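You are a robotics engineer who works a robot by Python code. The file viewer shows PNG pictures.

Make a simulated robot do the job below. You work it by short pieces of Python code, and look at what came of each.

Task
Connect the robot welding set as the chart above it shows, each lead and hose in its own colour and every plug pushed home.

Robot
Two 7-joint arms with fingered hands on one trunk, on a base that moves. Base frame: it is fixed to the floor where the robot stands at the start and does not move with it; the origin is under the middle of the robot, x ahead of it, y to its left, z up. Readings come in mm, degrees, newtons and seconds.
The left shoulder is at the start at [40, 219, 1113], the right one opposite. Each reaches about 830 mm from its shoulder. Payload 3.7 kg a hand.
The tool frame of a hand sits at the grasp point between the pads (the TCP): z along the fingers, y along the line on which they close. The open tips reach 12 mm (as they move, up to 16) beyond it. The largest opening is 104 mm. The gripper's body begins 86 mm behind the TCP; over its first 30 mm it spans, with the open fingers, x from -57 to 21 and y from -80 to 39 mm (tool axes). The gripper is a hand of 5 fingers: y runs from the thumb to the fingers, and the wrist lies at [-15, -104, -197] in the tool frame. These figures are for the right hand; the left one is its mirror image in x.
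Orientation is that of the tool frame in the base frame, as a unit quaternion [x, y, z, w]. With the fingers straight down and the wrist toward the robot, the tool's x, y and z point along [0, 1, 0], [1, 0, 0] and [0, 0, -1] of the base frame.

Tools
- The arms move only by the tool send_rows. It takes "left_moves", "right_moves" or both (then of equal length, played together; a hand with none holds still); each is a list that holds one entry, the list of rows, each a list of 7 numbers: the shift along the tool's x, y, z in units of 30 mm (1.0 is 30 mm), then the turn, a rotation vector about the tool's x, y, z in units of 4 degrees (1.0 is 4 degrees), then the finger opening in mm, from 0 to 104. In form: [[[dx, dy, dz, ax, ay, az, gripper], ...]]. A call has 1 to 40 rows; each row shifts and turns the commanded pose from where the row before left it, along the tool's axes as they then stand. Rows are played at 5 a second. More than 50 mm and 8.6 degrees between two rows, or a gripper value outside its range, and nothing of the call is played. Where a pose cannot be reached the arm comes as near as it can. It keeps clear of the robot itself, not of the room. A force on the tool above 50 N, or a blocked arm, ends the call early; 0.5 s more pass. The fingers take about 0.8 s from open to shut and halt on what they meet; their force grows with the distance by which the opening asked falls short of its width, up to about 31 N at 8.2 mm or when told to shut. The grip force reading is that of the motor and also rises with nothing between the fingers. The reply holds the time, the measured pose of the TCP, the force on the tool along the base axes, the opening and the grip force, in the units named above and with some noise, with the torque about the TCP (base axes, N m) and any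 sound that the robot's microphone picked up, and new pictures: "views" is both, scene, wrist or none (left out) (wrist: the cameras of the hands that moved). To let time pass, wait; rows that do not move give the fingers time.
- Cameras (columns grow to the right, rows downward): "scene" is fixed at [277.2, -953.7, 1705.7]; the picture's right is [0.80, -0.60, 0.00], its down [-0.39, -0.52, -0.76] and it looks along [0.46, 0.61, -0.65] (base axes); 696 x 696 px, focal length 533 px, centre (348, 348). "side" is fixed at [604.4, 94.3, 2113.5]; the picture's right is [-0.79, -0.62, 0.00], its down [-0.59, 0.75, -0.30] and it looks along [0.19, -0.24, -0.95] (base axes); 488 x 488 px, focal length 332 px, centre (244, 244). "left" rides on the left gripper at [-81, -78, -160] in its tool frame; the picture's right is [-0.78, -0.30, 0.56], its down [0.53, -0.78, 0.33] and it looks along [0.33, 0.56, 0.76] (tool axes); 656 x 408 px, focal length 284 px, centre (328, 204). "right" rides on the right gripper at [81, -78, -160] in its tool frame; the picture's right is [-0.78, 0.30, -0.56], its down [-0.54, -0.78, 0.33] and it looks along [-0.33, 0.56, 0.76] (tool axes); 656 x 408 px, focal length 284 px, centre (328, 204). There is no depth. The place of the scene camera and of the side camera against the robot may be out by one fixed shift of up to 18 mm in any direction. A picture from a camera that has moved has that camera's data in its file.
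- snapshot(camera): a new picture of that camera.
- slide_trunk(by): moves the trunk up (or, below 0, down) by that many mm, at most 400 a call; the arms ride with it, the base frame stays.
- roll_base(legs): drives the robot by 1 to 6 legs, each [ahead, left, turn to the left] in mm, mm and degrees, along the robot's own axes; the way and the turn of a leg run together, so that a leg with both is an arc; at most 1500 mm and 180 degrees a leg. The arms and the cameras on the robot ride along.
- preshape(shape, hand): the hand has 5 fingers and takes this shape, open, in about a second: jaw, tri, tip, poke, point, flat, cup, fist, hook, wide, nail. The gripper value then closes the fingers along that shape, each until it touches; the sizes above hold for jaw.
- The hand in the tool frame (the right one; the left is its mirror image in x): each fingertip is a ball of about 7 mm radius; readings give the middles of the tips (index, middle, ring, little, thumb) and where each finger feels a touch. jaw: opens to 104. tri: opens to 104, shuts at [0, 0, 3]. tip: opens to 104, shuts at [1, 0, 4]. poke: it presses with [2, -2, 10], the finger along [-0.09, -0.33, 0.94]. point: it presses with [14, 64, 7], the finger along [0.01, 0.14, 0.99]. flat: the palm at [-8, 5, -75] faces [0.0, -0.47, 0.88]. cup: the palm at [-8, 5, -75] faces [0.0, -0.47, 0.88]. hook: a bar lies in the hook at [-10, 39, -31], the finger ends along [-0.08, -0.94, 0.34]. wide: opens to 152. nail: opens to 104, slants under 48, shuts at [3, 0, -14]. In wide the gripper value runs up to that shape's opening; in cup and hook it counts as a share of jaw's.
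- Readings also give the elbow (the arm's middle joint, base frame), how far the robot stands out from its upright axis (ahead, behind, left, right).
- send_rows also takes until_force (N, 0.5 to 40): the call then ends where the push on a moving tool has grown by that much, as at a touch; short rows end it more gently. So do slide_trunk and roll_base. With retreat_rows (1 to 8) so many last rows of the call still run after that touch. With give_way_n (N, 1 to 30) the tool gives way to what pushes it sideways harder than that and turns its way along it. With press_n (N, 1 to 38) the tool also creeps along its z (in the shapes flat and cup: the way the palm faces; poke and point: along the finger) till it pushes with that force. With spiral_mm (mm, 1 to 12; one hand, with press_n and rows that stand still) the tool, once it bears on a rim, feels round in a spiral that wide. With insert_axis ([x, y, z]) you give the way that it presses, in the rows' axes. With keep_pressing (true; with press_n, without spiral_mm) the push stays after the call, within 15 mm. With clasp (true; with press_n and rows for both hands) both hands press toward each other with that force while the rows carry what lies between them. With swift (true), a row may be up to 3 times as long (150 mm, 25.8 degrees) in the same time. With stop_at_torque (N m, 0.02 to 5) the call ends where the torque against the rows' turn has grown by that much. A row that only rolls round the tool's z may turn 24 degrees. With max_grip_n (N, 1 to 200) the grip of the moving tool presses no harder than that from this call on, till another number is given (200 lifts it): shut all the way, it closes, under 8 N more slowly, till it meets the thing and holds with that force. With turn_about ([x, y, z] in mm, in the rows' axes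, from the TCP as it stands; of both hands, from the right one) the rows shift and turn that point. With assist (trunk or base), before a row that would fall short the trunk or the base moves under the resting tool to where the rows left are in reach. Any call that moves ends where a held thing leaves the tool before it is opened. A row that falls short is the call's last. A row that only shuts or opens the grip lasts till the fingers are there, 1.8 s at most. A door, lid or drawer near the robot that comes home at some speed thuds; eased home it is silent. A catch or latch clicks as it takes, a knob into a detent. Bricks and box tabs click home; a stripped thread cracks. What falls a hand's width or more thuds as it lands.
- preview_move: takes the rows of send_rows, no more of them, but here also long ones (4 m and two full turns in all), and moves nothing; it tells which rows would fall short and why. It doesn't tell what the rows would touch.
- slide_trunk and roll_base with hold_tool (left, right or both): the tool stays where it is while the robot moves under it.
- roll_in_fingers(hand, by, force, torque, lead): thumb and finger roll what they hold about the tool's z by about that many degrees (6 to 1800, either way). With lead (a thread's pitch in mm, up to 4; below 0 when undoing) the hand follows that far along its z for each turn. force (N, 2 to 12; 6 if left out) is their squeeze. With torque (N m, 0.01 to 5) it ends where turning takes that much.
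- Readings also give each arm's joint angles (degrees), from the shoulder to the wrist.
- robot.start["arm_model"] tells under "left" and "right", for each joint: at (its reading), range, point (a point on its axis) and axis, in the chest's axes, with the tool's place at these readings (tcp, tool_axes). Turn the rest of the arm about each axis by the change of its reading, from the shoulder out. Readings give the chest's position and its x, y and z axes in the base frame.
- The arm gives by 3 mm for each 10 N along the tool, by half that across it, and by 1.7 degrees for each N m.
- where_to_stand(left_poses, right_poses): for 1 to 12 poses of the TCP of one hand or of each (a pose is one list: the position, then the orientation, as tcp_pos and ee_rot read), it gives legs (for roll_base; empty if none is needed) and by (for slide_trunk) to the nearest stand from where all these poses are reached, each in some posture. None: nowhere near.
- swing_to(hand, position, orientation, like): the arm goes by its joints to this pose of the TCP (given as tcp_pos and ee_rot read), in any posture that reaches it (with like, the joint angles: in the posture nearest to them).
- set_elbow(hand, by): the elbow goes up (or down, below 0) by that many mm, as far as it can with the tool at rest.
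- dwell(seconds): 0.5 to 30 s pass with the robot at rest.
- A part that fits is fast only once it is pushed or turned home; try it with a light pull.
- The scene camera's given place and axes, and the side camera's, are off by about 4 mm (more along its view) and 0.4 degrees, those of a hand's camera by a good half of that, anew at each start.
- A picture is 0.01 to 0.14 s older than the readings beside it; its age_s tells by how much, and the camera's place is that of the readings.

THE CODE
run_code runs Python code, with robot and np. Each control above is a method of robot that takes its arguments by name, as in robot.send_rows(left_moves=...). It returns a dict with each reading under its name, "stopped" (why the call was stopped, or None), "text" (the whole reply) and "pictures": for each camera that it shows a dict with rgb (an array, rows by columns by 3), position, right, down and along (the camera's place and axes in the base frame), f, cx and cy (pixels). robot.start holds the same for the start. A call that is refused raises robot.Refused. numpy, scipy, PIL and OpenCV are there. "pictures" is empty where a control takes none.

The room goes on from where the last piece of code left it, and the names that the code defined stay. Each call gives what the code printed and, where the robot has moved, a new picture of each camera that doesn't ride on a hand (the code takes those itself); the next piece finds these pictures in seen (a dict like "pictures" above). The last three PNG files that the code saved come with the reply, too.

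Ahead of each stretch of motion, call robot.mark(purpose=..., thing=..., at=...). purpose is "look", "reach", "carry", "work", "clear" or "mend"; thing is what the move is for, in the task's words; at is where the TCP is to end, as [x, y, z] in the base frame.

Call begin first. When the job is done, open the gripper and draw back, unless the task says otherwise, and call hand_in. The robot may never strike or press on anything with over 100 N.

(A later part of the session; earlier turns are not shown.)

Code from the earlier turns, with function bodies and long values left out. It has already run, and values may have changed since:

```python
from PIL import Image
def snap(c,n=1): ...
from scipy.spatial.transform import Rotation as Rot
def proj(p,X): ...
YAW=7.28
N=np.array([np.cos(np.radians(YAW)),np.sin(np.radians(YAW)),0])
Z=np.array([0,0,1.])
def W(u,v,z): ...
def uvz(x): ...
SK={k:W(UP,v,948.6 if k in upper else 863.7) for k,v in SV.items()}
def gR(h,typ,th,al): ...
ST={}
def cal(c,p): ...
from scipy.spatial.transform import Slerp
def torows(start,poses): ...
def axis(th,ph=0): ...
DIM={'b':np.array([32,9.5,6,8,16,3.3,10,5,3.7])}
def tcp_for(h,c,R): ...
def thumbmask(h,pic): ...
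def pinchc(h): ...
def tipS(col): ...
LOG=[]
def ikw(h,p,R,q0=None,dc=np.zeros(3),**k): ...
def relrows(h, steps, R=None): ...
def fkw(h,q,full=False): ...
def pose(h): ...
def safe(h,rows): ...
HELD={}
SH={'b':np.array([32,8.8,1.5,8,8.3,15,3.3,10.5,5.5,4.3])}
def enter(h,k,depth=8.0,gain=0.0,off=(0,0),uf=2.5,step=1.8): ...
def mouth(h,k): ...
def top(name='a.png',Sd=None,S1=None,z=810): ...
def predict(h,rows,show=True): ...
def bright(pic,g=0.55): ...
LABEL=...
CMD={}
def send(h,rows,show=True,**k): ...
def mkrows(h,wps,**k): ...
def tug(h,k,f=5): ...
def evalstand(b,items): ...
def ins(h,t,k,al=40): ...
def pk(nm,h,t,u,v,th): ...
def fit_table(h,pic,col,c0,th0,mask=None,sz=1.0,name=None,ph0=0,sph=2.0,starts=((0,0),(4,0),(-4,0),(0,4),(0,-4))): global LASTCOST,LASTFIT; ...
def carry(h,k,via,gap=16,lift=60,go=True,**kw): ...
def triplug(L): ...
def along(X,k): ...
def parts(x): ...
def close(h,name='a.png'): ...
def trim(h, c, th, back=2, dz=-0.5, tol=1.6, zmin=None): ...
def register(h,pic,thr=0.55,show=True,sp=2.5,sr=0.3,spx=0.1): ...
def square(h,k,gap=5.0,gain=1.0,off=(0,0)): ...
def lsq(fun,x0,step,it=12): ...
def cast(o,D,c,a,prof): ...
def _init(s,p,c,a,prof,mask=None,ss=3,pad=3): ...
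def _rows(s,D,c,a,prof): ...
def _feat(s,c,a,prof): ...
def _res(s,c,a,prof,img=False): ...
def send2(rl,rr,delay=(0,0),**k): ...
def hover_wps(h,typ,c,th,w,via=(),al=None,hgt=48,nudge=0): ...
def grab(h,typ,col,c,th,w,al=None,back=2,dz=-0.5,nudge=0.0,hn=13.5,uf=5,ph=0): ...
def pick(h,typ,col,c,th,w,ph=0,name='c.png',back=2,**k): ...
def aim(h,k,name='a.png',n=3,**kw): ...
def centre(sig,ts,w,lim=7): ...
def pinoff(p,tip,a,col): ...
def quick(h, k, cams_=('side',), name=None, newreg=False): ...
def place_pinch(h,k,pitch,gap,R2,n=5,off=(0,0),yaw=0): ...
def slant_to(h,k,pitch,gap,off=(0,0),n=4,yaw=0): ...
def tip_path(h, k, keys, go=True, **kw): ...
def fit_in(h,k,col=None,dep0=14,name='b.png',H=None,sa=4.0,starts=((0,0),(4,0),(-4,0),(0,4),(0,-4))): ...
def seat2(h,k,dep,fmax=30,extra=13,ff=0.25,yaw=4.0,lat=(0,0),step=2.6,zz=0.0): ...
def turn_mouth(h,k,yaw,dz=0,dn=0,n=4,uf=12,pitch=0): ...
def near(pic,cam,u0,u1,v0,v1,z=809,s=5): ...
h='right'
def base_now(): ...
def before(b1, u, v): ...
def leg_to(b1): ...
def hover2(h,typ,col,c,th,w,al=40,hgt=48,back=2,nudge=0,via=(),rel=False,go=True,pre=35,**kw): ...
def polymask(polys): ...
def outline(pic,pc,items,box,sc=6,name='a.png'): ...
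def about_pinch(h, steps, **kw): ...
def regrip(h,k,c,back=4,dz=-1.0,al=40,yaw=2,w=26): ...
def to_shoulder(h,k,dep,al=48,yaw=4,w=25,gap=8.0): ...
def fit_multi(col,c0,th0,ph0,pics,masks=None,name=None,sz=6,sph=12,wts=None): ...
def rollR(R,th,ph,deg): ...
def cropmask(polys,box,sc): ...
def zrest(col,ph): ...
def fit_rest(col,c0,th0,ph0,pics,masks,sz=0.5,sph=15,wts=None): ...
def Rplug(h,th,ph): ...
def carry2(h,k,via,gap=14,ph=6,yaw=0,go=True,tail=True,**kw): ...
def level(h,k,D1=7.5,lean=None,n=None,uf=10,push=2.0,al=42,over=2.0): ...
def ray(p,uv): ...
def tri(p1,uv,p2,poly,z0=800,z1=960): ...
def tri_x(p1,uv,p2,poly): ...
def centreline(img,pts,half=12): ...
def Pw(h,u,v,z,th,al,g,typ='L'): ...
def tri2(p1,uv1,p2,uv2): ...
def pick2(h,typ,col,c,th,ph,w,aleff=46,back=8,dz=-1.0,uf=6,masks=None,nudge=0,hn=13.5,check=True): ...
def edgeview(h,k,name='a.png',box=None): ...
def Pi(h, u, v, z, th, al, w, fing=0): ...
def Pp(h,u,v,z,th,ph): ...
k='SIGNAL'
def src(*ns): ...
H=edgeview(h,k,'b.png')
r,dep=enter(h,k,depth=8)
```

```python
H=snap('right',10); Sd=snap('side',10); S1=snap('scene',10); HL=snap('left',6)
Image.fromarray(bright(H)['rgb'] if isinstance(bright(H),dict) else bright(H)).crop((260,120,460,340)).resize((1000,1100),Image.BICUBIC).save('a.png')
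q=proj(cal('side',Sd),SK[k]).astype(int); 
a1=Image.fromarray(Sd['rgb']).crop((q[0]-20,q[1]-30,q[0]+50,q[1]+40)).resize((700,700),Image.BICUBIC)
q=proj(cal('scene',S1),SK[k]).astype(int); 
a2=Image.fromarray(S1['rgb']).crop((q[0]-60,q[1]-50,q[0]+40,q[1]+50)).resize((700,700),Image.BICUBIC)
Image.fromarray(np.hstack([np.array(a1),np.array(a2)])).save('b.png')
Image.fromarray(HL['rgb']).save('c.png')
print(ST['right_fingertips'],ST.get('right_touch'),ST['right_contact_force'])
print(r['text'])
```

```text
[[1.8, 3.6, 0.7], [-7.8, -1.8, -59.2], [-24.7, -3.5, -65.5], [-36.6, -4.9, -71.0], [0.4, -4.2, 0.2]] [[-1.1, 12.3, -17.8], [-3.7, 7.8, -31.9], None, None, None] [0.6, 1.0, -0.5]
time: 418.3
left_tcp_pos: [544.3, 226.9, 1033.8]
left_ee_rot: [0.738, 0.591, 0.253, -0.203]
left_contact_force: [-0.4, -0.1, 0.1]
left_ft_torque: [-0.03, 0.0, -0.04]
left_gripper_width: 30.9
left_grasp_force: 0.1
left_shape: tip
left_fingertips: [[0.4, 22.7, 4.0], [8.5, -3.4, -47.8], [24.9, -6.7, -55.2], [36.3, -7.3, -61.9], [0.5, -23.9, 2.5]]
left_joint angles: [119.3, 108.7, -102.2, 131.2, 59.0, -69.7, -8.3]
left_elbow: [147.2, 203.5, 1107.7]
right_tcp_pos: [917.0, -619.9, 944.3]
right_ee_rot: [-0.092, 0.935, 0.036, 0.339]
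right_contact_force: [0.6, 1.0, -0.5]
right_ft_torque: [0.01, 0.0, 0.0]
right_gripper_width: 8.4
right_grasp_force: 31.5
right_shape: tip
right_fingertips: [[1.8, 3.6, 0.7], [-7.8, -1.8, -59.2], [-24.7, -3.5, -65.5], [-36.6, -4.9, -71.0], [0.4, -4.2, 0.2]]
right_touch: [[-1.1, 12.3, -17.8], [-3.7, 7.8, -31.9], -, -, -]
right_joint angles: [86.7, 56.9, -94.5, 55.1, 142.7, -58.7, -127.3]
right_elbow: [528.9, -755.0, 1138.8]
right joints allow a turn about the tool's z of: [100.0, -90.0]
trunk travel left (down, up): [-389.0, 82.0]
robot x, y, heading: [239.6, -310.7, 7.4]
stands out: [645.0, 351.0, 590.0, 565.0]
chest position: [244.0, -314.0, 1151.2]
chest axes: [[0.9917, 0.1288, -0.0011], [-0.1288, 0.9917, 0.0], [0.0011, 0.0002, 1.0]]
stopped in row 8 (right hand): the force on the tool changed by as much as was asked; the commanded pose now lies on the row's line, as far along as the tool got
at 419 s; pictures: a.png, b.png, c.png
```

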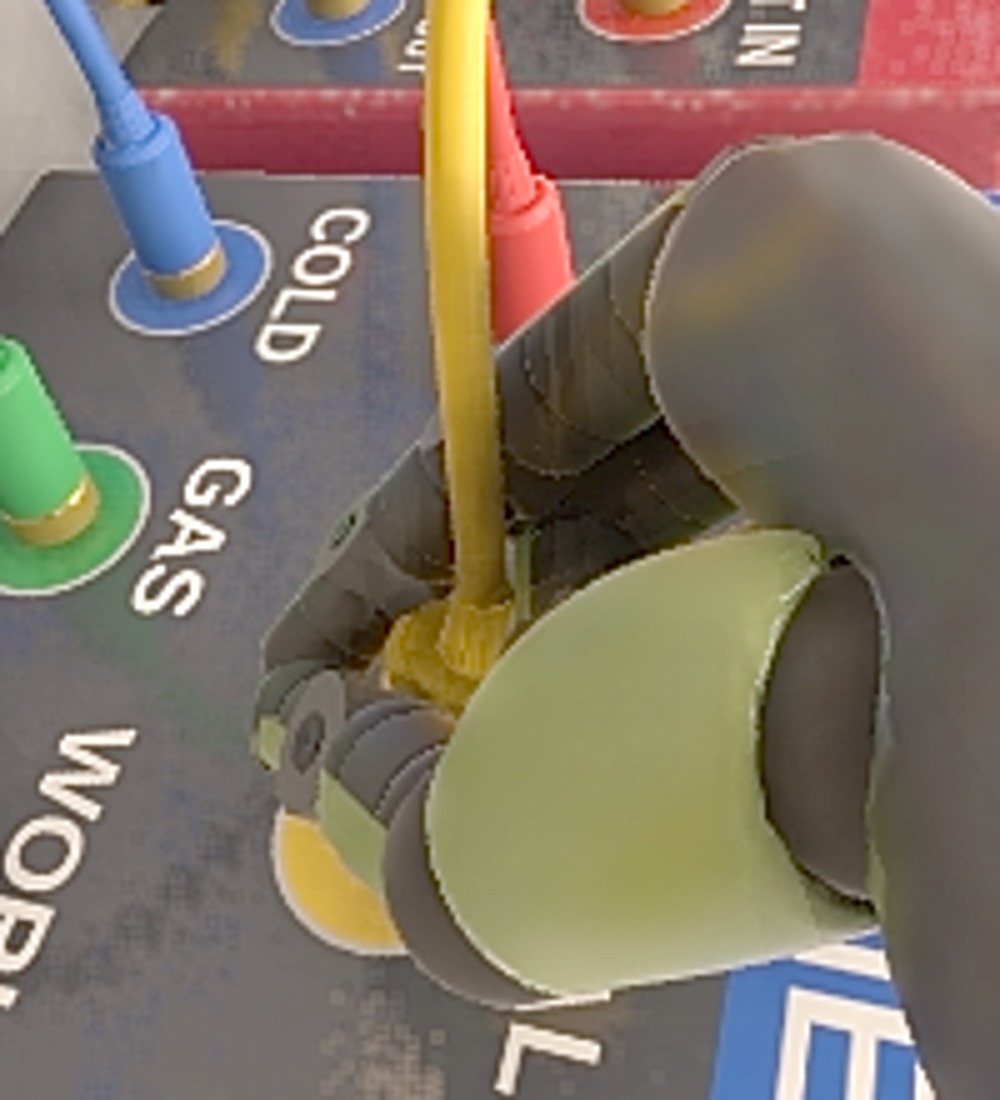

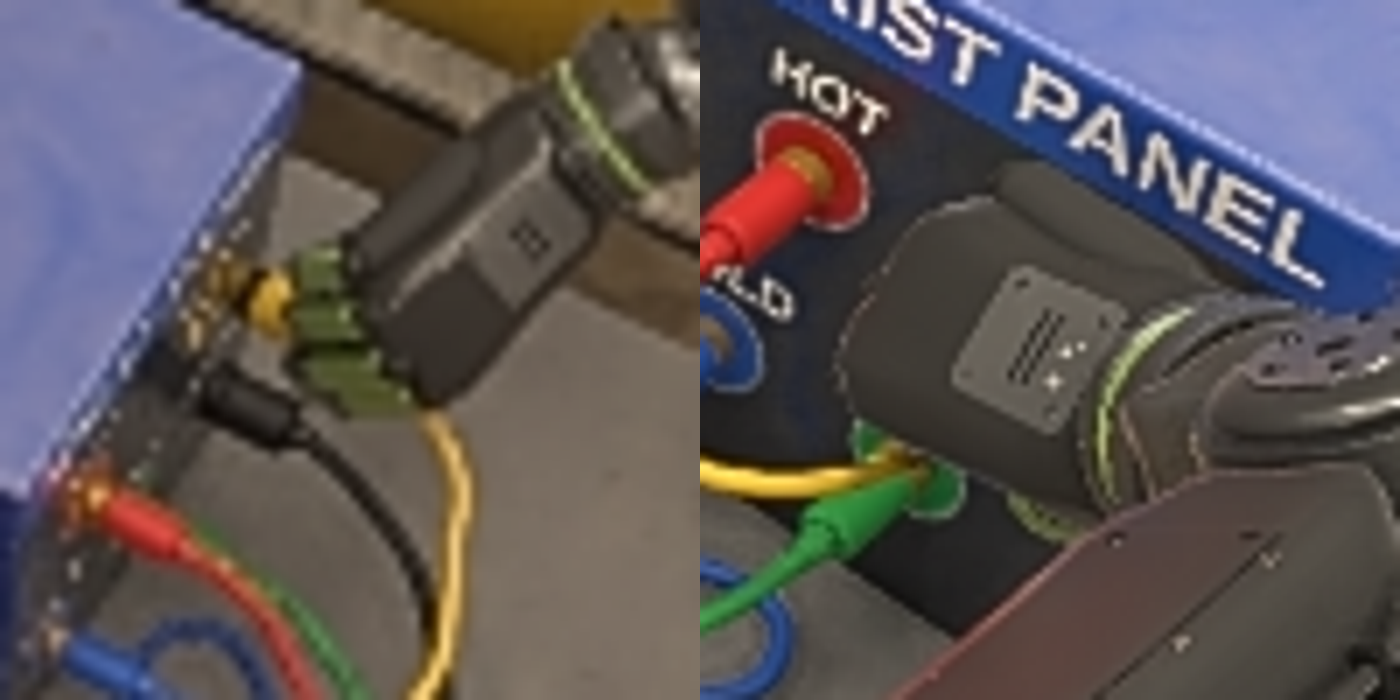

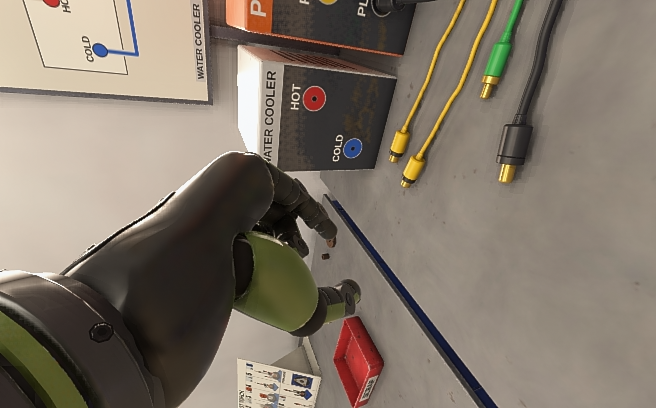

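```python
p,R=pose(h)
pcS=cal('side',Sd); pcH=cal(h,H)
# earlier good pose for comparison
d=HELD[h]; c_old=p+R@d['cT']; a_old=R@d['aT']
print('old centre',uvz(c_old),'SK',uvz(SK[k]))
cands=[]
for pitch,dep in ((-15,2),(-20,0),(-25,0)):
    a=axis(YAW,pitch); c=SK[k]+dep*N-tipS('y')*a; cands.append((c,a,SH['y']))
    print(pitch,'rear in tool',R.T@(c-16.5*a-p),'centre',R.T@(c-p))
q=proj(pcH,p+R@np.array([0,0,-15.])).astype(int); b=np.array((q[0]-50,q[1]-50,q[0]+50,q[1]+50))
i1=outline(H,pcH,cands[1:2],b,7,None)
q=proj(pcS,SK[k]).astype(int); b=np.array((q[0]-10,q[1]-15,q[0]+25,q[1]+20))
i2=outline(Sd,pcS,cands[1:2],b,20,None); i3=outline(Sd,pcS,[],b,20,None)
Image.fromarray(np.hstack([np.array(i1),np.array(i2),np.array(i3)])).save('a.png')
```

```text
old centre [ 841.57 -729.98  946.97] SK [ 871.91 -731.24  945.99]
-15 rear in tool [ -4.4    0.6  -15.92] centre [-13.86  -0.56  -2.45]
-20 rear in tool [ -6.72   0.66 -19.66] centre [-14.96  -0.47  -5.41]
-25 rear in tool [-10.76   0.56 -21.77] centre [-17.72  -0.54  -6.86]
at 419 s; pictures: none, as the robot has not moved
```

View a.png

```text
The path a.png is not an absolute path, it should start with `/`. Maybe you meant /a.png?
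```

```python
Image.fromarray(np.hstack([np.array(i1),np.array(i2),np.array(i3)])).save('b.png')
```

```text
at 419 s; pictures: none, as the robot has not moved
```

```python
i1.save('a.png'); Image.fromarray(np.hstack([np.array(i2),np.array(i3)])).save('c.png')
```

```text
at 419 s; pictures: a.png, c.png
```

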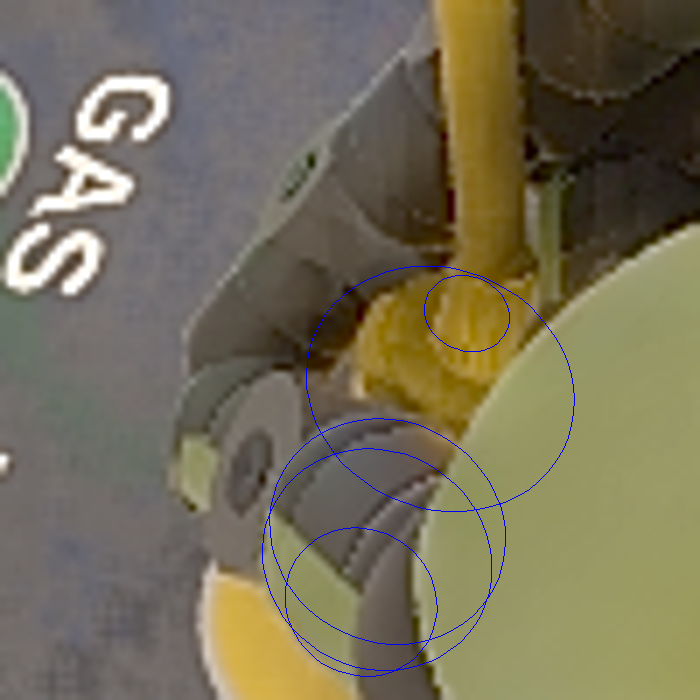

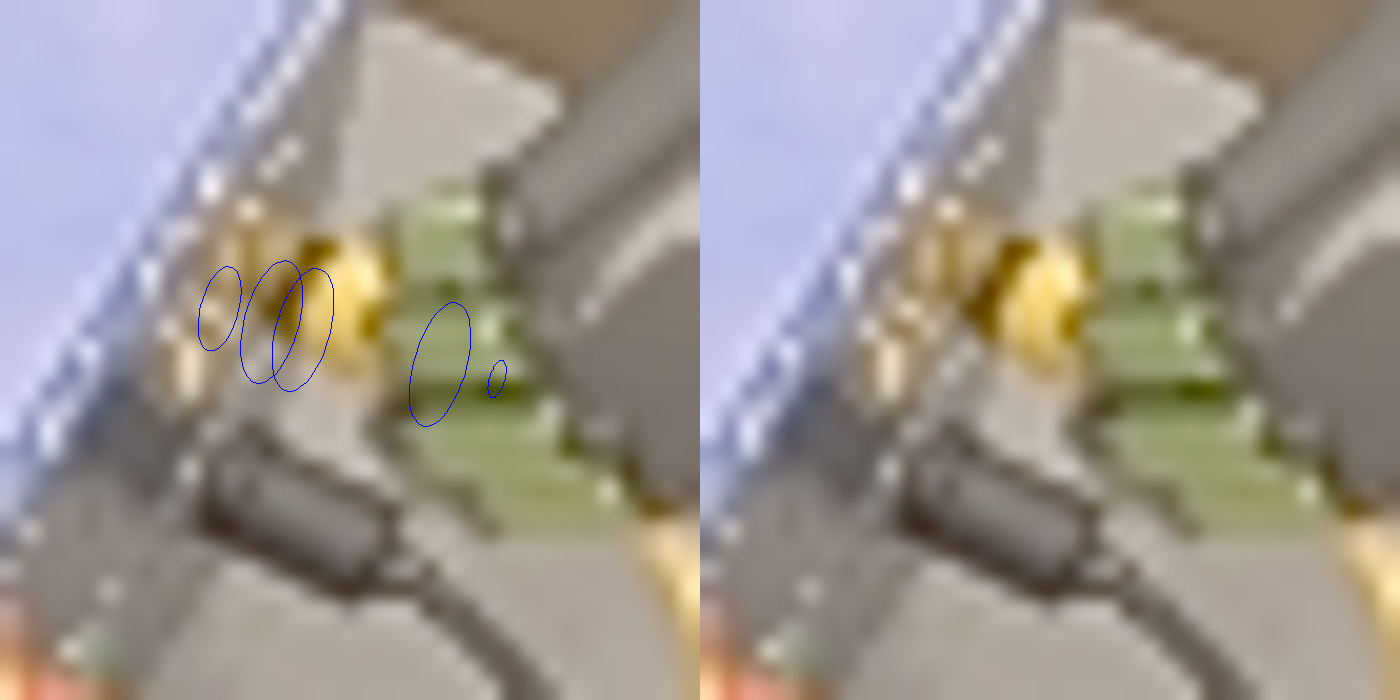

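```python
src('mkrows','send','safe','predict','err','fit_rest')
print([(l[0],np.round(uvz(np.array(l[2]['right_tcp_pos']))).tolist()) for l in LOG[-6:]])
CMD[h]=None
wps=[Pw(h,800,-736,944,-2,41,0),Pw(h,745,-785,895,-15,44,0),Pw(h,712,-806,835,-24,46,0),Pw(h,706,-808,812,-25,46,0)]
rows=mkrows(h,wps,vmax=18,wmax=5); predict(h,rows); print(safe(h,rows),len(rows))
```

```text
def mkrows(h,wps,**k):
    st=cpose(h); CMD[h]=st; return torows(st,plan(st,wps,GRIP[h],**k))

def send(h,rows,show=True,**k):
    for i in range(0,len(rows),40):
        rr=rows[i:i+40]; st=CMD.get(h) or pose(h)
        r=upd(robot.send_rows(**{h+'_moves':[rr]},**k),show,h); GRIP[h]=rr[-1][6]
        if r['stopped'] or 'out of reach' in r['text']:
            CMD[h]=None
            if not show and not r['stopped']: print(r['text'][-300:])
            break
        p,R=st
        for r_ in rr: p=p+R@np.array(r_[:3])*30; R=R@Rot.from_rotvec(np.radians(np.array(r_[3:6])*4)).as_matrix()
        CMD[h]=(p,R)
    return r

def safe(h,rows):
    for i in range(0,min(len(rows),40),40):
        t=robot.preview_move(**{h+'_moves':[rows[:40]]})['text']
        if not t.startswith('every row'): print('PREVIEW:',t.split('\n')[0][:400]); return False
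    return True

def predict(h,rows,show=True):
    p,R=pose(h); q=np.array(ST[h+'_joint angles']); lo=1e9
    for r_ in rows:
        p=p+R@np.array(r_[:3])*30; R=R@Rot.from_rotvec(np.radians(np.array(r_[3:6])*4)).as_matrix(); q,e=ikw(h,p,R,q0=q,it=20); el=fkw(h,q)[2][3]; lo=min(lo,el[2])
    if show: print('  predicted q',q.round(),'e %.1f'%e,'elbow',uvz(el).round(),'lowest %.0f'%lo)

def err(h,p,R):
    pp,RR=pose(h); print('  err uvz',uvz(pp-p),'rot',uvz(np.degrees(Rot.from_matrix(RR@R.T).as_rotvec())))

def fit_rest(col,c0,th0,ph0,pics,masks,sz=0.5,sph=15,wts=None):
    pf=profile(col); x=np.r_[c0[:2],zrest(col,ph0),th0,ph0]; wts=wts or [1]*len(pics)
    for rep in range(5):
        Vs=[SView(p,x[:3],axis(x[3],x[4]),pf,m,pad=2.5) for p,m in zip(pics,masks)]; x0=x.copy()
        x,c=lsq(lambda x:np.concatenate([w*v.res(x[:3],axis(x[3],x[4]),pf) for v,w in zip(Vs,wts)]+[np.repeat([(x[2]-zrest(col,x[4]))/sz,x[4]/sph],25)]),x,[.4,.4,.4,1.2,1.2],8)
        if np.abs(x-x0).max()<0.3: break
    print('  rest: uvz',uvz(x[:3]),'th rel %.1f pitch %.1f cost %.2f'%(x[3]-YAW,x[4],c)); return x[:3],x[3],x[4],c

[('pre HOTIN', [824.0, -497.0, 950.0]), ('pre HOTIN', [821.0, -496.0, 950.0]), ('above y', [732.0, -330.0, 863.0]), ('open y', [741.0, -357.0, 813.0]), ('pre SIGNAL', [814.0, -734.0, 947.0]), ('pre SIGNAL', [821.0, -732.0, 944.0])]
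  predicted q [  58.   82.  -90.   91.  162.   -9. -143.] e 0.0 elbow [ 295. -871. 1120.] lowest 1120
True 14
at 419 s; pictures: scene, side
```

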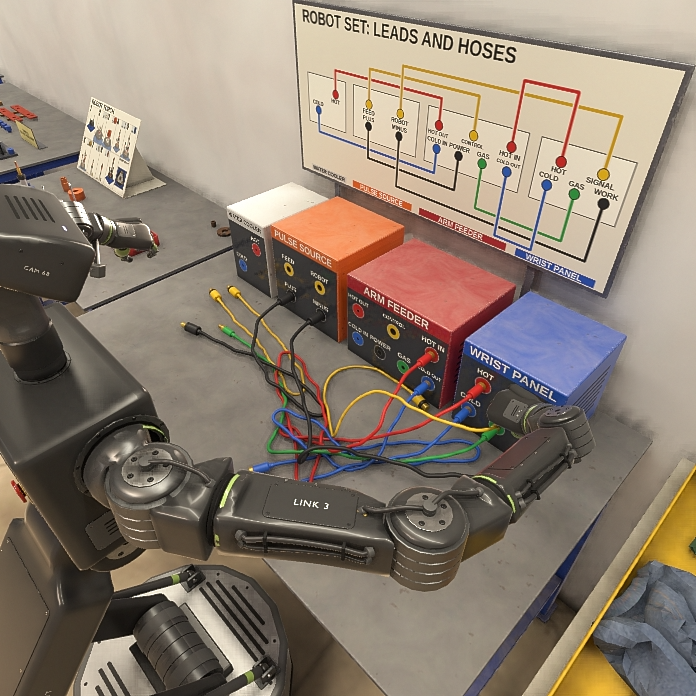

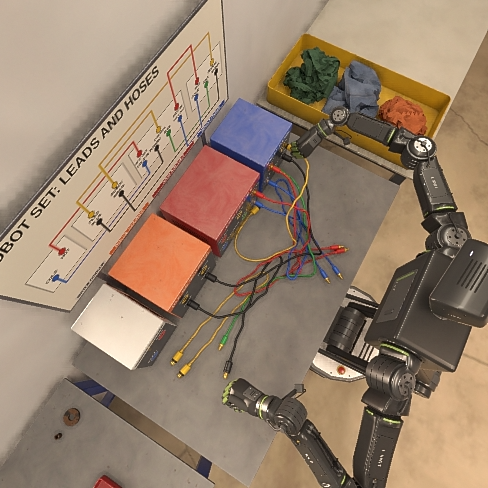

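```python
robot.mark(purpose="mend",thing="yellow plug that slipped up in the fingers: set it down",at=list(wps[-1][0]))
r=send(h,rows[:-3]); 
r=send(h,rows[-3:],until_force=4) if not r['stopped'] else r
H=snap('right',4); Image.fromarray(H['rgb']).save('a.png')
```

```text
t 422.0 stopped: None
  right uvz [ 716.45 -801.95  848.6 ] F [-0.25  0.43 -1.  ] w 0.0 g 14.0 q [70.5, 83.3, -97.6, 92.7, 140.6, -13.4, -120.8] elb [ 291. -873. 1132.]
  | right_touch: [[-2.5, 7.5, -11.4], -, -, -, [-4.9, -7.9, -19.1]]
  | right joints allow a turn about the tool's z of: [10.0, -200.0]
t 423.9 stopped: None
  right uvz [ 706.01 -805.56  815.3 ] F [ 0.2  -0.03 -0.6 ] w 0.0 g 13.7 q [54.8, 82.4, -86.8, 91.9, 157.9, -8.6, -139.3] elb [ 293. -873. 1115.]
  | right_touch: [[-1.9, 7.1, -12.1], -, -, -, [-5.0, -7.3, -19.1]]
  | right joints allow a turn about the tool's z of: [0.0, -210.0]
at 424 s; pictures: scene, side, a.png
```

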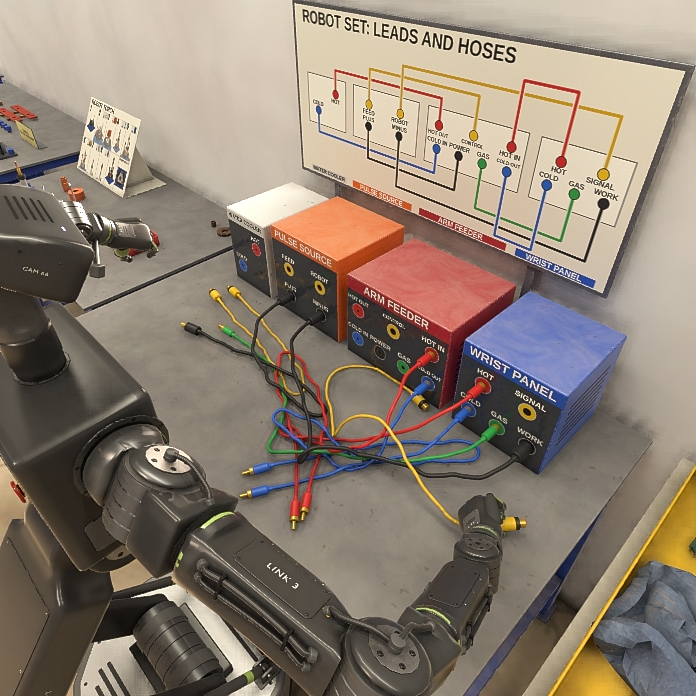

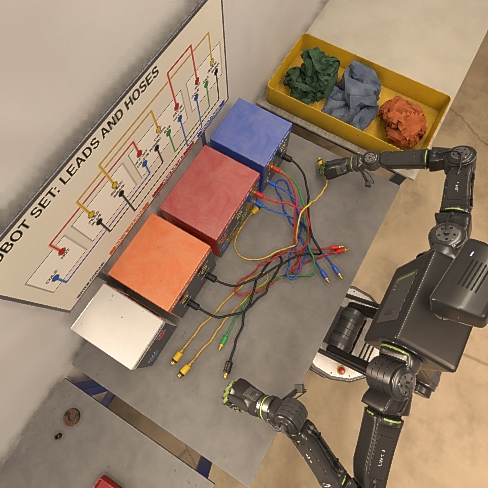

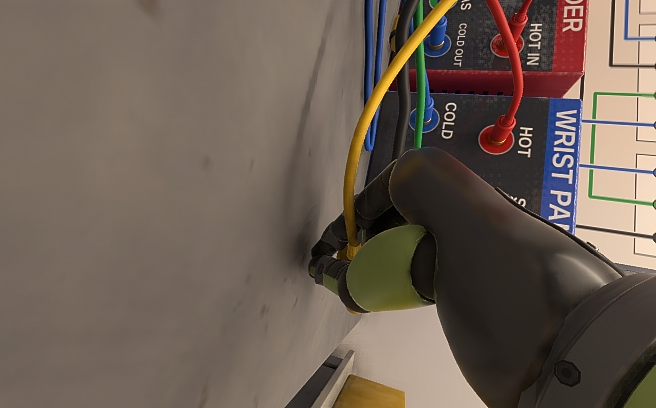

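```python
S1=snap('scene',8); Sd=snap('side',8); p,R=pose(h)
c0=p+R@np.array([-20,0,-3.]); 
c,th,ph,cost=fit_multi('y',c0,YAW-25,0,[cal('scene',S1),cal('side',Sd)],name='a.png',sz=10,sph=20)
print('tool',R.T@(c-p),R.T@axis(th,ph), 'pinch',uvz(p+R@pinchc(h)))
```

```text
multi: uvz [ 712.39 -811.61  832.16] th rel -24.7 pitch -1.6 cost 2.87
tool [-18.63  -1.65  -4.76] [-0.67  0.01  0.74] pinch [ 705.18 -807.75  813.29]
at 424 s; pictures: a.png
```

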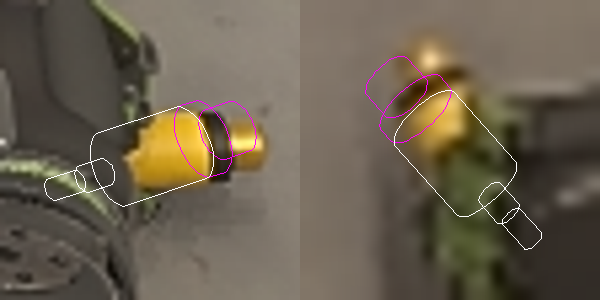

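```python
c,th,ph,cost=fit_multi('y',W(718,-822,829),YAW-48,0,[cal('scene',S1),cal('side',Sd)],name='a.png',sz=10,sph=20)
print(robot.start['arm_model']['right'] if False else [j['range'] for j in robot.start['arm_model']['right']['joints']] if 'joints' in robot.start['arm_model']['right'] else robot.start['arm_model']['right'].keys())
for thr in (-35,-45,-55,-65):
    for al in (46,):
        CMD[h]=None; rows=mkrows(h,[Pw(h,712,-815,814,thr,al,38)],vmax=8,wmax=4); print(thr,al,safe(h,rows)); predict(h,rows)
CMD[h]=None
```

```text
multi: uvz [ 717.99 -822.    828.99] th rel -48.0 pitch -0.0 cost 2.94
dict_keys(['at', 'range', 'point', 'axis', 'slides', 'tcp', 'tool_axes'])
-35 46 True
  predicted q [  82.   81. -117.   94.  155.    4. -127.] e 0.0 elbow [ 308. -870. 1134.] lowest 1118
-45 46 True
  predicted q [ 101.   76. -141.   99.  162.   19. -122.] e 0.0 elbow [ 333. -864. 1155.] lowest 1118
-55 46 True
  predicted q [ 101.   72. -145.  101.  162.   31. -114.] e 11.6 elbow [ 350. -858. 1158.] lowest 1118
PREVIEW: right hand would fall short: row 8 (row 8: joint 3, 5 at its end (1 is at the shoulder); short by 2.0 mm and 4.0 degrees; another posture of the arm reaches the last pose; with assist the robot looks for a place from which the rows are in reach)
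-65 46 False
  predicted q [  98.   70. -145.  102.  162.   42. -107.] e 27.9 elbow [ 363. -853. 1155.] lowest 1118
at 424 s; pictures: scene, side, a.png
```

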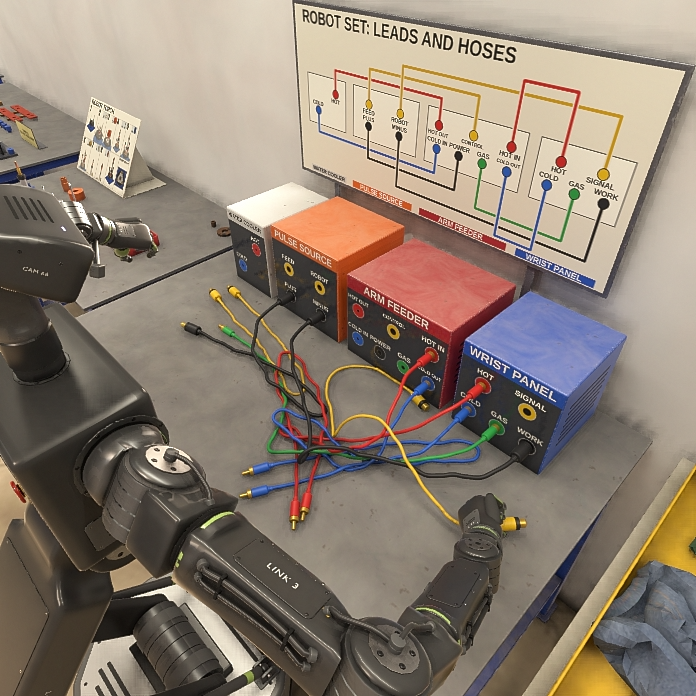

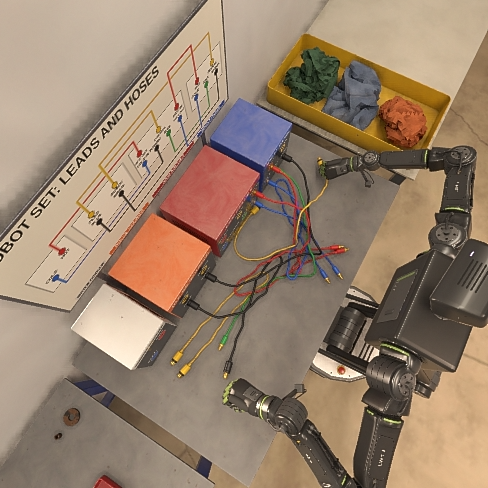

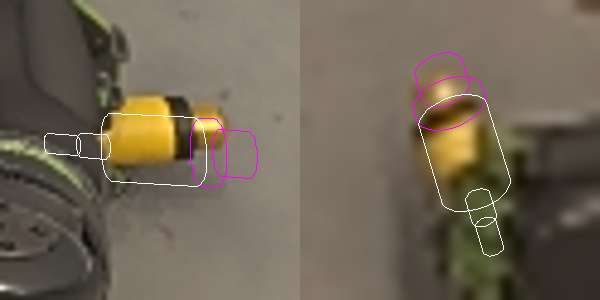

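```python
CMD[h]=None
p0,R0=pose(h); pt,Rt,_=Pw(h,707,-809,810.5,-33,46,0)
sl=Slerp([0,1],Rot.from_matrix([R0,Rt]))
poses=[(p0+(pt-p0)*l,sl(l).as_matrix(),g) for l,g in ((0.35,8),(0.7,16),(1,23),(1,30),(1,36),(1,40))]
r=send(h,torows((p0,R0),poses),until_force=6)
H=snap('right',4); Image.fromarray(H['rgb']).save('b.png')
S1=snap('scene',8); Sd=snap('side',8)
Image.fromarray(np.hstack([near(Sd,'side',660,780,-880,-760,z=812),near(S1,'scene',660,780,-880,-760,z=812)])).save('a.png')
```

```text
t 425.6 stopped: None
  right uvz [ 705.46 -808.31  811.8 ] F [-1.04 -0.27  0.3 ] w 40.9 g 0.0 q [77.7, 81.4, -113.2, 95.5, 152.7, 2.9, -126.9] elb [ 304. -872. 1130.]
  | left_mean force: [0.0, -0.16, -0.08]
  | right_mean force: [0.0, -0.21, 0.53]
  | right joints allow a turn about the tool's z of: [0.0, 0.0]
at 426 s; pictures: scene, side, b.png, a.png
```

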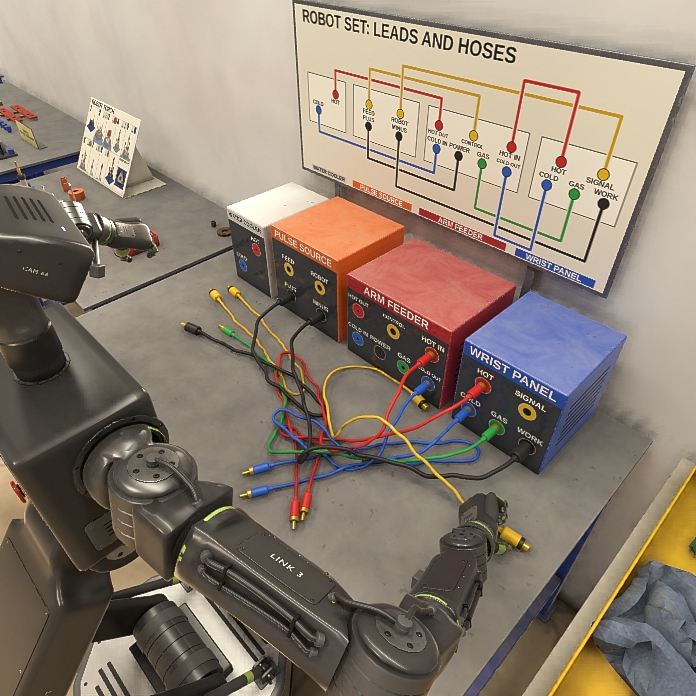

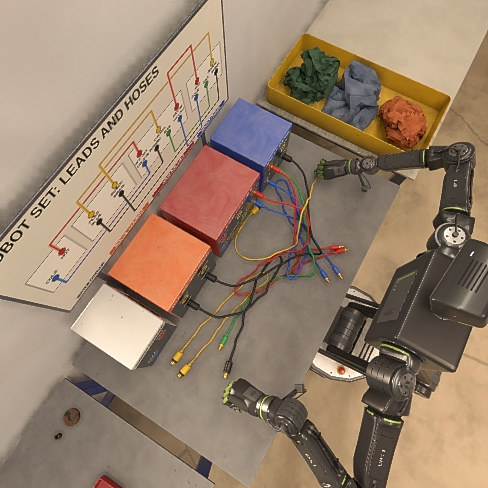

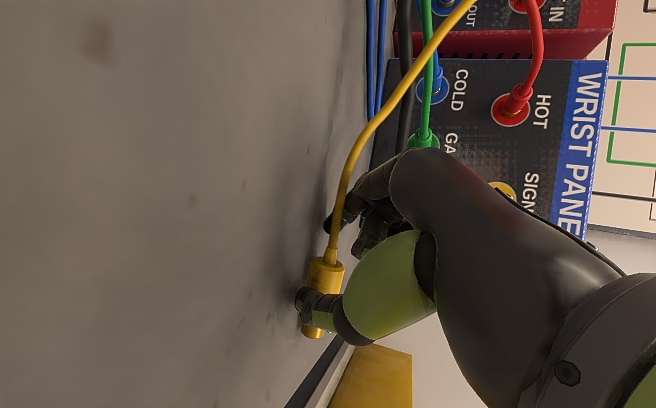

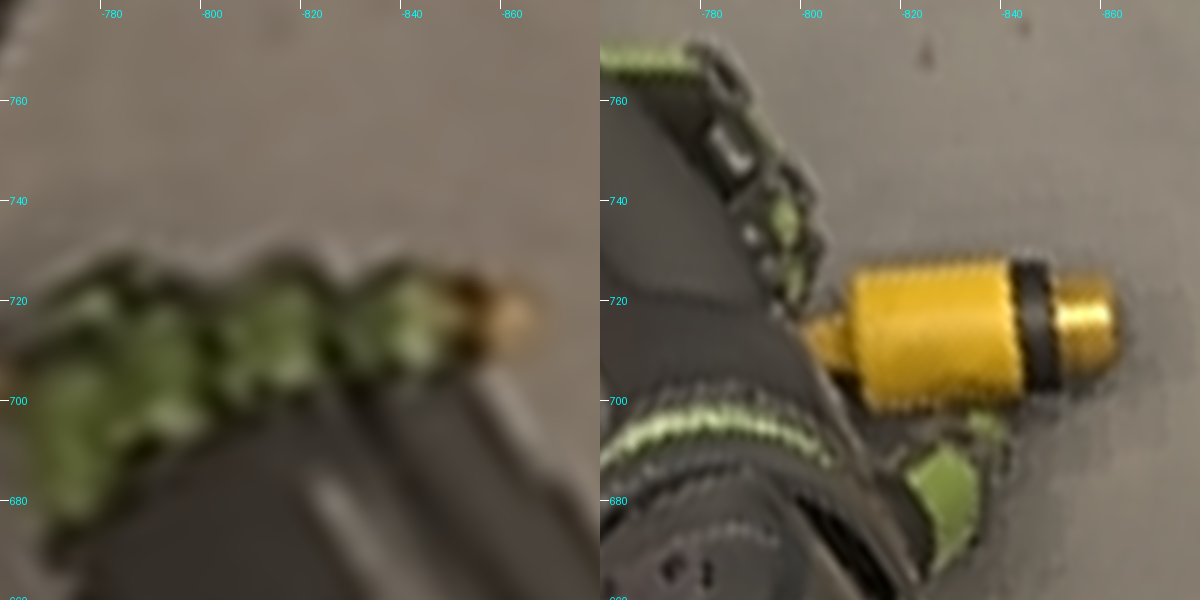

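```python
c,th,ph,cost=fit_rest('y',W(712,-827,812.3),YAW-86,0,[cal('scene',S1),cal(h,H)],[None,thumbmask(h,H)],wts=[1,0.5])
print(robot.start['arm_model']['right']['range'])
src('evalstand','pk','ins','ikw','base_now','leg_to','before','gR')
```

```text
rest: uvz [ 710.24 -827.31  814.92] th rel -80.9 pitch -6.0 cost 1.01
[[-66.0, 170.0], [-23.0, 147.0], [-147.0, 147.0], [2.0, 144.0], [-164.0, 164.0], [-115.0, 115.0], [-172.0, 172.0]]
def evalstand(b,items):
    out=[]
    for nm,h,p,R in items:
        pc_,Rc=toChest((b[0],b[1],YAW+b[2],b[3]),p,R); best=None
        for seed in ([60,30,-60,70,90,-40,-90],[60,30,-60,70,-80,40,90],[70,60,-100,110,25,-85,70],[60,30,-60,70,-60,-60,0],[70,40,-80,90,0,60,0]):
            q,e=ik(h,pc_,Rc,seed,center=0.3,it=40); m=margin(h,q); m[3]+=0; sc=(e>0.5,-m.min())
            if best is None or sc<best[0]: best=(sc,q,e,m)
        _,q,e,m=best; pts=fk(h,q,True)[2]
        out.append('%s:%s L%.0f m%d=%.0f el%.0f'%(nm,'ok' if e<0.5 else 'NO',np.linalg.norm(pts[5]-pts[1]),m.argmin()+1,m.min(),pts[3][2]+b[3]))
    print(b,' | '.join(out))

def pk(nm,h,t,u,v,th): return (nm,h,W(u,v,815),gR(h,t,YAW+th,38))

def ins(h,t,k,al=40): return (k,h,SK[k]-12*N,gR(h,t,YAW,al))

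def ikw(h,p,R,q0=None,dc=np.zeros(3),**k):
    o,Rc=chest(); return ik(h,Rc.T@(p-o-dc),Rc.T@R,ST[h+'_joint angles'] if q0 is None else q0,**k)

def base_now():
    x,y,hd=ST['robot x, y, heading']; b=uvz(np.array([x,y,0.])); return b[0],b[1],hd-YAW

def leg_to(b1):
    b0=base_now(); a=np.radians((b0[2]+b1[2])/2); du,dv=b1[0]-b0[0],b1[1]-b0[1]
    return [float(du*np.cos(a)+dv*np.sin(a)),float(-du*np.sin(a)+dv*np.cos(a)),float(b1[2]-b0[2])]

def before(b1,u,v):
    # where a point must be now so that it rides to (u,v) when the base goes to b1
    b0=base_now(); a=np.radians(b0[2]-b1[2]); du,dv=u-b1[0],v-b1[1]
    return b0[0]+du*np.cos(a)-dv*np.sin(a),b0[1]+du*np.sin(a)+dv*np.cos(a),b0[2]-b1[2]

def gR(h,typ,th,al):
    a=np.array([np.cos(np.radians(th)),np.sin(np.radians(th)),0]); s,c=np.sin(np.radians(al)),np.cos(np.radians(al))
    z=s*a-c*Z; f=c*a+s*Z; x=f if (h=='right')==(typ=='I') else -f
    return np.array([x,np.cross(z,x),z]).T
at 426 s; pictures: none, as the robot has not moved
```

```python
cY,thY,phY=c.copy(),th,ph
p0,R0=pose(h); qn=np.array(ST[h+'_joint angles'])
pl=p0+70*Z; q1,e=ikw(h,pl,R0,it=60); print('lift',q1.round(),e)
Rg=gR(h,'L',thY,40); pt=tcp_for(h,cY-6*axis(thY),Rg)
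for hg in (60,):
  for seed in ([70,70,-95,95,10,-55,40],[60,60,-70,95,30,-55,40],[80,75,-110,95,-10,-55,60]):
    q2,e=ikw(h,pt+hg*Z,Rg,q0=np.array(seed,float),it=80); print('hover',q2.round(),round(e,2),'elbow',uvz(fkw(h,q2)[2][3]).round())
    print('  path',[np.round(uvz(fkw(h,q1+(q2-q1)*l)[0])).tolist() for l in np.linspace(0,1,7)])
    q3,e=ikw(h,pt,Rg,q0=q2,it=60); print('  pick',q3.round(),round(e,2))
    q=q3
    for u,v,z,t in ((720,-820,870,-60),(740,-790,930,-30),(780,-745,950,-10),(835,-731,946,0)):
        P=Pw(h,u,v,z,t,46,0); q,e=ikw(h,P[0],P[1],q0=q,it=60); print('   ',q.round(),round(e,1),uvz(fkw(h,q)[2][3]).round())
```

```text
lift [ 120.   86. -144.  102.   75.   -9.  -47.] 0.020091954233394483
hover [ 75.  74. -93. 106.  25. -60.  34.] 0.0 elbow [ 343. -859. 1124.]
  path [[705.0, -808.0, 883.0], [699.0, -805.0, 871.0], [695.0, -807.0, 864.0], [694.0, -810.0, 861.0], [697.0, -814.0, 862.0], [703.0, -817.0, 868.0], [710.0, -820.0, 877.0]]
  pick [ 68.  70. -96. 100.  17. -56.  42.] 0.0
    [ 74.  79. -97. 106.  18. -39.  23.] 0.0 [ 315. -868. 1129.]
    [  91.   84. -104.  100.   88.  -20.  -61.] 0.0 [ 294. -873. 1149.]
    [  88.   75.  -97.   86.  130.  -34. -109.] 0.0 [ 343. -860. 1146.]
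    [  84.   61.  -92.   63.  142.  -48. -127.] 0.0 [ 411. -827. 1135.]
hover [ 60.  74. -76. 106.  25. -62.  29.] 0.0 elbow [ 336. -858. 1103.]
  path [[705.0, -808.0, 883.0], [701.0, -804.0, 873.0], [700.0, -803.0, 867.0], [701.0, -805.0, 865.0], [704.0, -808.0, 866.0], [708.0, -812.0, 870.0], [710.0, -820.0, 877.0]]
  pick [ 54.  70. -78. 100.  17. -57.  36.] 0.0
    [ 58.  79. -79. 106.  20. -40.  18.] 0.0 [ 309. -868. 1115.]
    [ 73.  84. -84. 100.  87. -22. -61.] 0.0 [ 291. -873. 1139.]
    [  73.   75.  -79.   86.  122.  -37. -105.] 0.0 [ 341. -860. 1127.]
    [  74.   60.  -75.   63.  131.  -52. -122.] 0.0 [ 409. -826. 1111.]
hover [  88.   73. -109.  106.   26.  -58.   38.] 0.0 elbow [ 349. -858. 1142.]
  path [[705.0, -808.0, 883.0], [697.0, -806.0, 869.0], [691.0, -808.0, 861.0], [690.0, -812.0, 858.0], [693.0, -816.0, 860.0], [699.0, -819.0, 866.0], [710.0, -820.0, 877.0]]
  pick [  81.   69. -112.  100.   18.  -54.   48.] 0.0
    [  88.   79. -113.  106.   17.  -38.   27.] 0.0 [ 320. -867. 1143.]
    [ 110.   83. -125.  100.   90.  -18.  -61.] 0.0 [ 297. -872. 1161.]
    [ 100.   74. -113.   86.  138.  -31. -114.] 0.0 [ 346. -859. 1164.]
    [  92.   60. -106.   63.  151.  -46. -132.] 0.0 [ 414. -826. 1154.]
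at 426 s; pictures: none, as the robot has not moved
```

```python
CMD[h]=None; p0,R0=pose(h); w=38
Rg=gR(h,'L',thY,40); pt=tcp_for(h,cY-8*axis(thY),Rg)
wps=[(p0+45*Z,R0,w),(p0+100*Z,gR(h,'L',YAW-38,44),w),(pt+100*Z,gR(h,'L',YAW-66,41),w),(pt+45*Z,Rg,w)]
rows=mkrows(h,wps,vmax=22,wmax=6.5); predict(h,rows); print(len(rows))
ok=safe(h,rows+relrows(h,[np.zeros(3)])[:0])
pv=robot.preview_move(right_moves=[mkrows(h,wps+[(pt,Rg,w)],vmax=22,wmax=6.5)]); print(pv['text'][:300])
if ok and pv['text'].startswith('every'):
    robot.mark(purpose="mend",thing="yellow plug: pinch it anew",at=list(pt))
    r=send(h,rows); H=snap(h,5); LOG.append(('above y',H,dict(ST))); S1=snap('scene',6)
    cY,thY,phY,cost=fit_rest('y',cY,thY,phY,[cal(h,H)],[thumbmask(h,H)])
    q=proj(cal(h,H),cY).astype(int); b=np.array((q[0]-50,q[1]-50,q[0]+50,q[1]+50)); outline(H,cal(h,H),[(cY,axis(thY,phY),SH['y'])],b,6,'a.png')
```

```text
predicted q [ 103.   75. -145.  108.  162.   48. -101.] e 71.2 elbow [ 336. -863. 1157.] lowest 1135
14
PREVIEW: right hand would fall short: row 3, 4, 5, 6, 7, 8, 9, 10 (row 3: joint 3, 5 at its end (1 is at the shoulder); short by 9.0 mm and 0.0 degrees; another posture of the arm reaches the last pose; with assist the robot looks for a place from which the rows are in reach)
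right hand would fall short: row 3, 4, 5, 6, 7, 8, 9, 10 (row 3: joint 3, 5 at its end (1 is at the shoulder); short by 10.0 mm and 0.0 degrees; another posture of the arm reaches the last pose; with assist the robot looks for a place from which the rows are in reach)
right fingertips at the last po
at 426 s; pictures: scene, side
```

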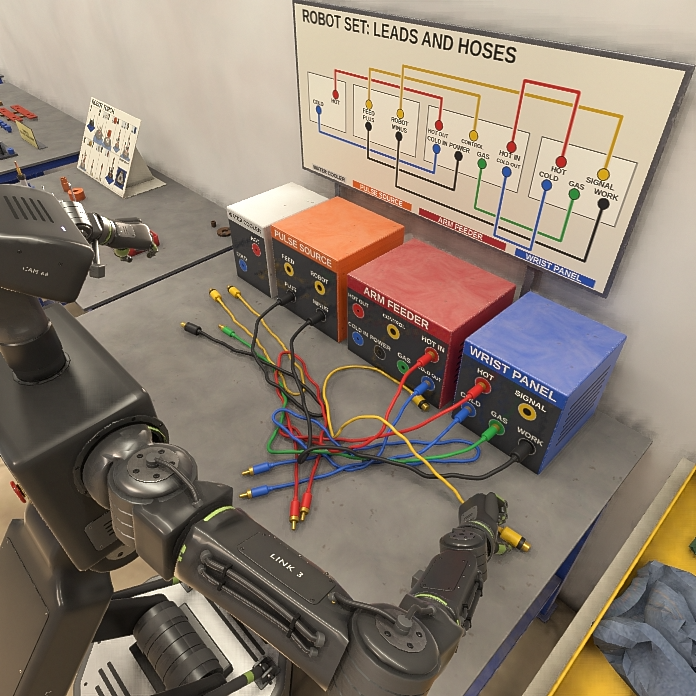

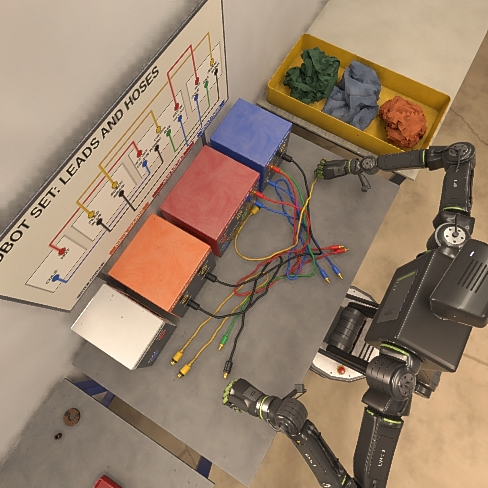

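```python
for t1,t2,a1 in ((-28,-26,42),(-26,-22,44),(-30,-30,38)):
    CMD[h]=None
    wps=[(p0+22*Z-2*N,gR(h,'L',YAW+t1,a1),w),(p0+75*Z,gR(h,'L',YAW+t2,40),w),(pt+95*Z,gR(h,'L',YAW-45,40),w),(pt+80*Z,gR(h,'L',YAW-68,40),w),(pt+45*Z,Rg,w)]
    rows=mkrows(h,wps,vmax=20,wmax=6); predict(h,rows)
    pv=robot.preview_move(right_moves=[mkrows(h,wps+[(pt,Rg,w)],vmax=20,wmax=6)]); print(t1,t2,a1,len(rows),pv['text'][:200])
```

```text
predicted q [ 106.   68. -136.  105.   24.  -54.   50.] e 0.0 elbow [ 372. -848. 1176.] lowest 1136
-28 -26 42 15 every row is in reach
right fingertips at the last pose, as now bent (base frame): [[834.0, -716.0, 813.0], [797.0, -700.0, 858.0], [796.0, -708.0, 874.0], [797.0, -712.0, 886.0], [781.0, -731.0, 813.
  predicted q [  98.   70. -125.  105.   24.  -56.   46.] e 0.0 elbow [ 363. -853. 1158.] lowest 1133
-26 -22 44 16 every row is in reach
right fingertips at the last pose, as now bent (base frame): [[834.0, -716.0, 813.0], [797.0, -700.0, 858.0], [796.0, -708.0, 874.0], [797.0, -712.0, 886.0], [781.0, -731.0, 813.
  predicted q [ 106.   68. -136.  105.   24.  -54.   50.] e 0.0 elbow [ 372. -848. 1176.] lowest 1138
-30 -30 38 15 every row is in reach
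right fingertips at the last pose, as now bent (base frame): [[834.0, -716.0, 813.0], [797.0, -700.0, 858.0], [796.0, -708.0, 874.0], [797.0, -712.0, 887.0], [781.0, -731.0, 814.
at 426 s; pictures: scene, side
```

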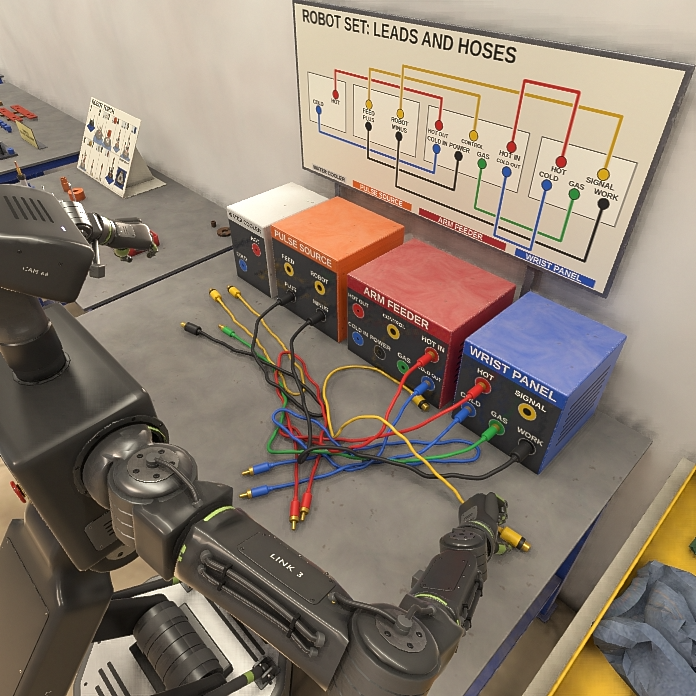

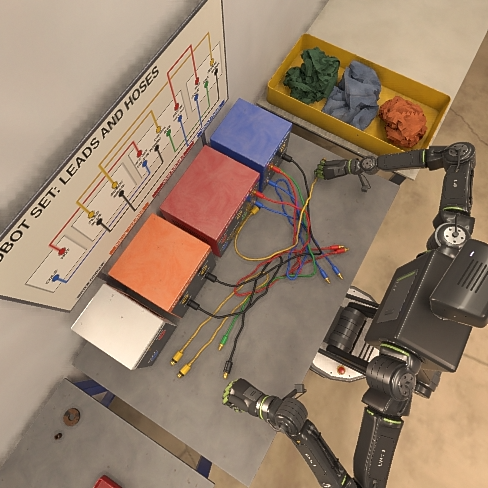

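```python
CMD[h]=None
wps=[(p0+22*Z-3*N,gR(h,'L',YAW-27,42),w),(p0+75*Z,gR(h,'L',YAW-24,40),w),(pt+95*Z,gR(h,'L',YAW-45,40),w),(pt+80*Z,gR(h,'L',YAW-68,40),w),(pt+45*Z,Rg,w)]
rows=mkrows(h,wps,vmax=20,wmax=6)
if safe(h,rows):
    robot.mark(purpose="mend",thing="yellow plug: pinch it anew",at=list(pt))
    r=send(h,rows); H=snap(h,5); LOG.append(('above y',H,dict(ST)))
    cY,thY,phY,cost=fit_rest('y',cY,thY,phY,[cal(h,H)],[thumbmask(h,H)])
    q=proj(cal(h,H),cY).astype(int); b=np.array((q[0]-50,q[1]-50,q[0]+50,q[1]+50)); outline(H,cal(h,H),[(cY,axis(thY,phY),SH['y'])],b,6,'a.png')
    Image.fromarray(H['rgb']).save('b.png')
```

```text
t 429.4 stopped: None
  right uvz [ 711.45 -815.83  859.6 ] F [-0.37  0.25 -0.2 ] w 39.6 g 0.1 q [92.8, 71.0, -118.5, 104.9, 24.1, -56.9, 43.5] elb [ 361. -856. 1149.]
  | right joints allow a turn about the tool's z of: [140.0, -200.0]
  rest: uvz [ 709.97 -824.73  813.38] th rel -81.9 pitch -7.0 cost 1.70
at 429 s; pictures: scene, side, a.png, b.png
```

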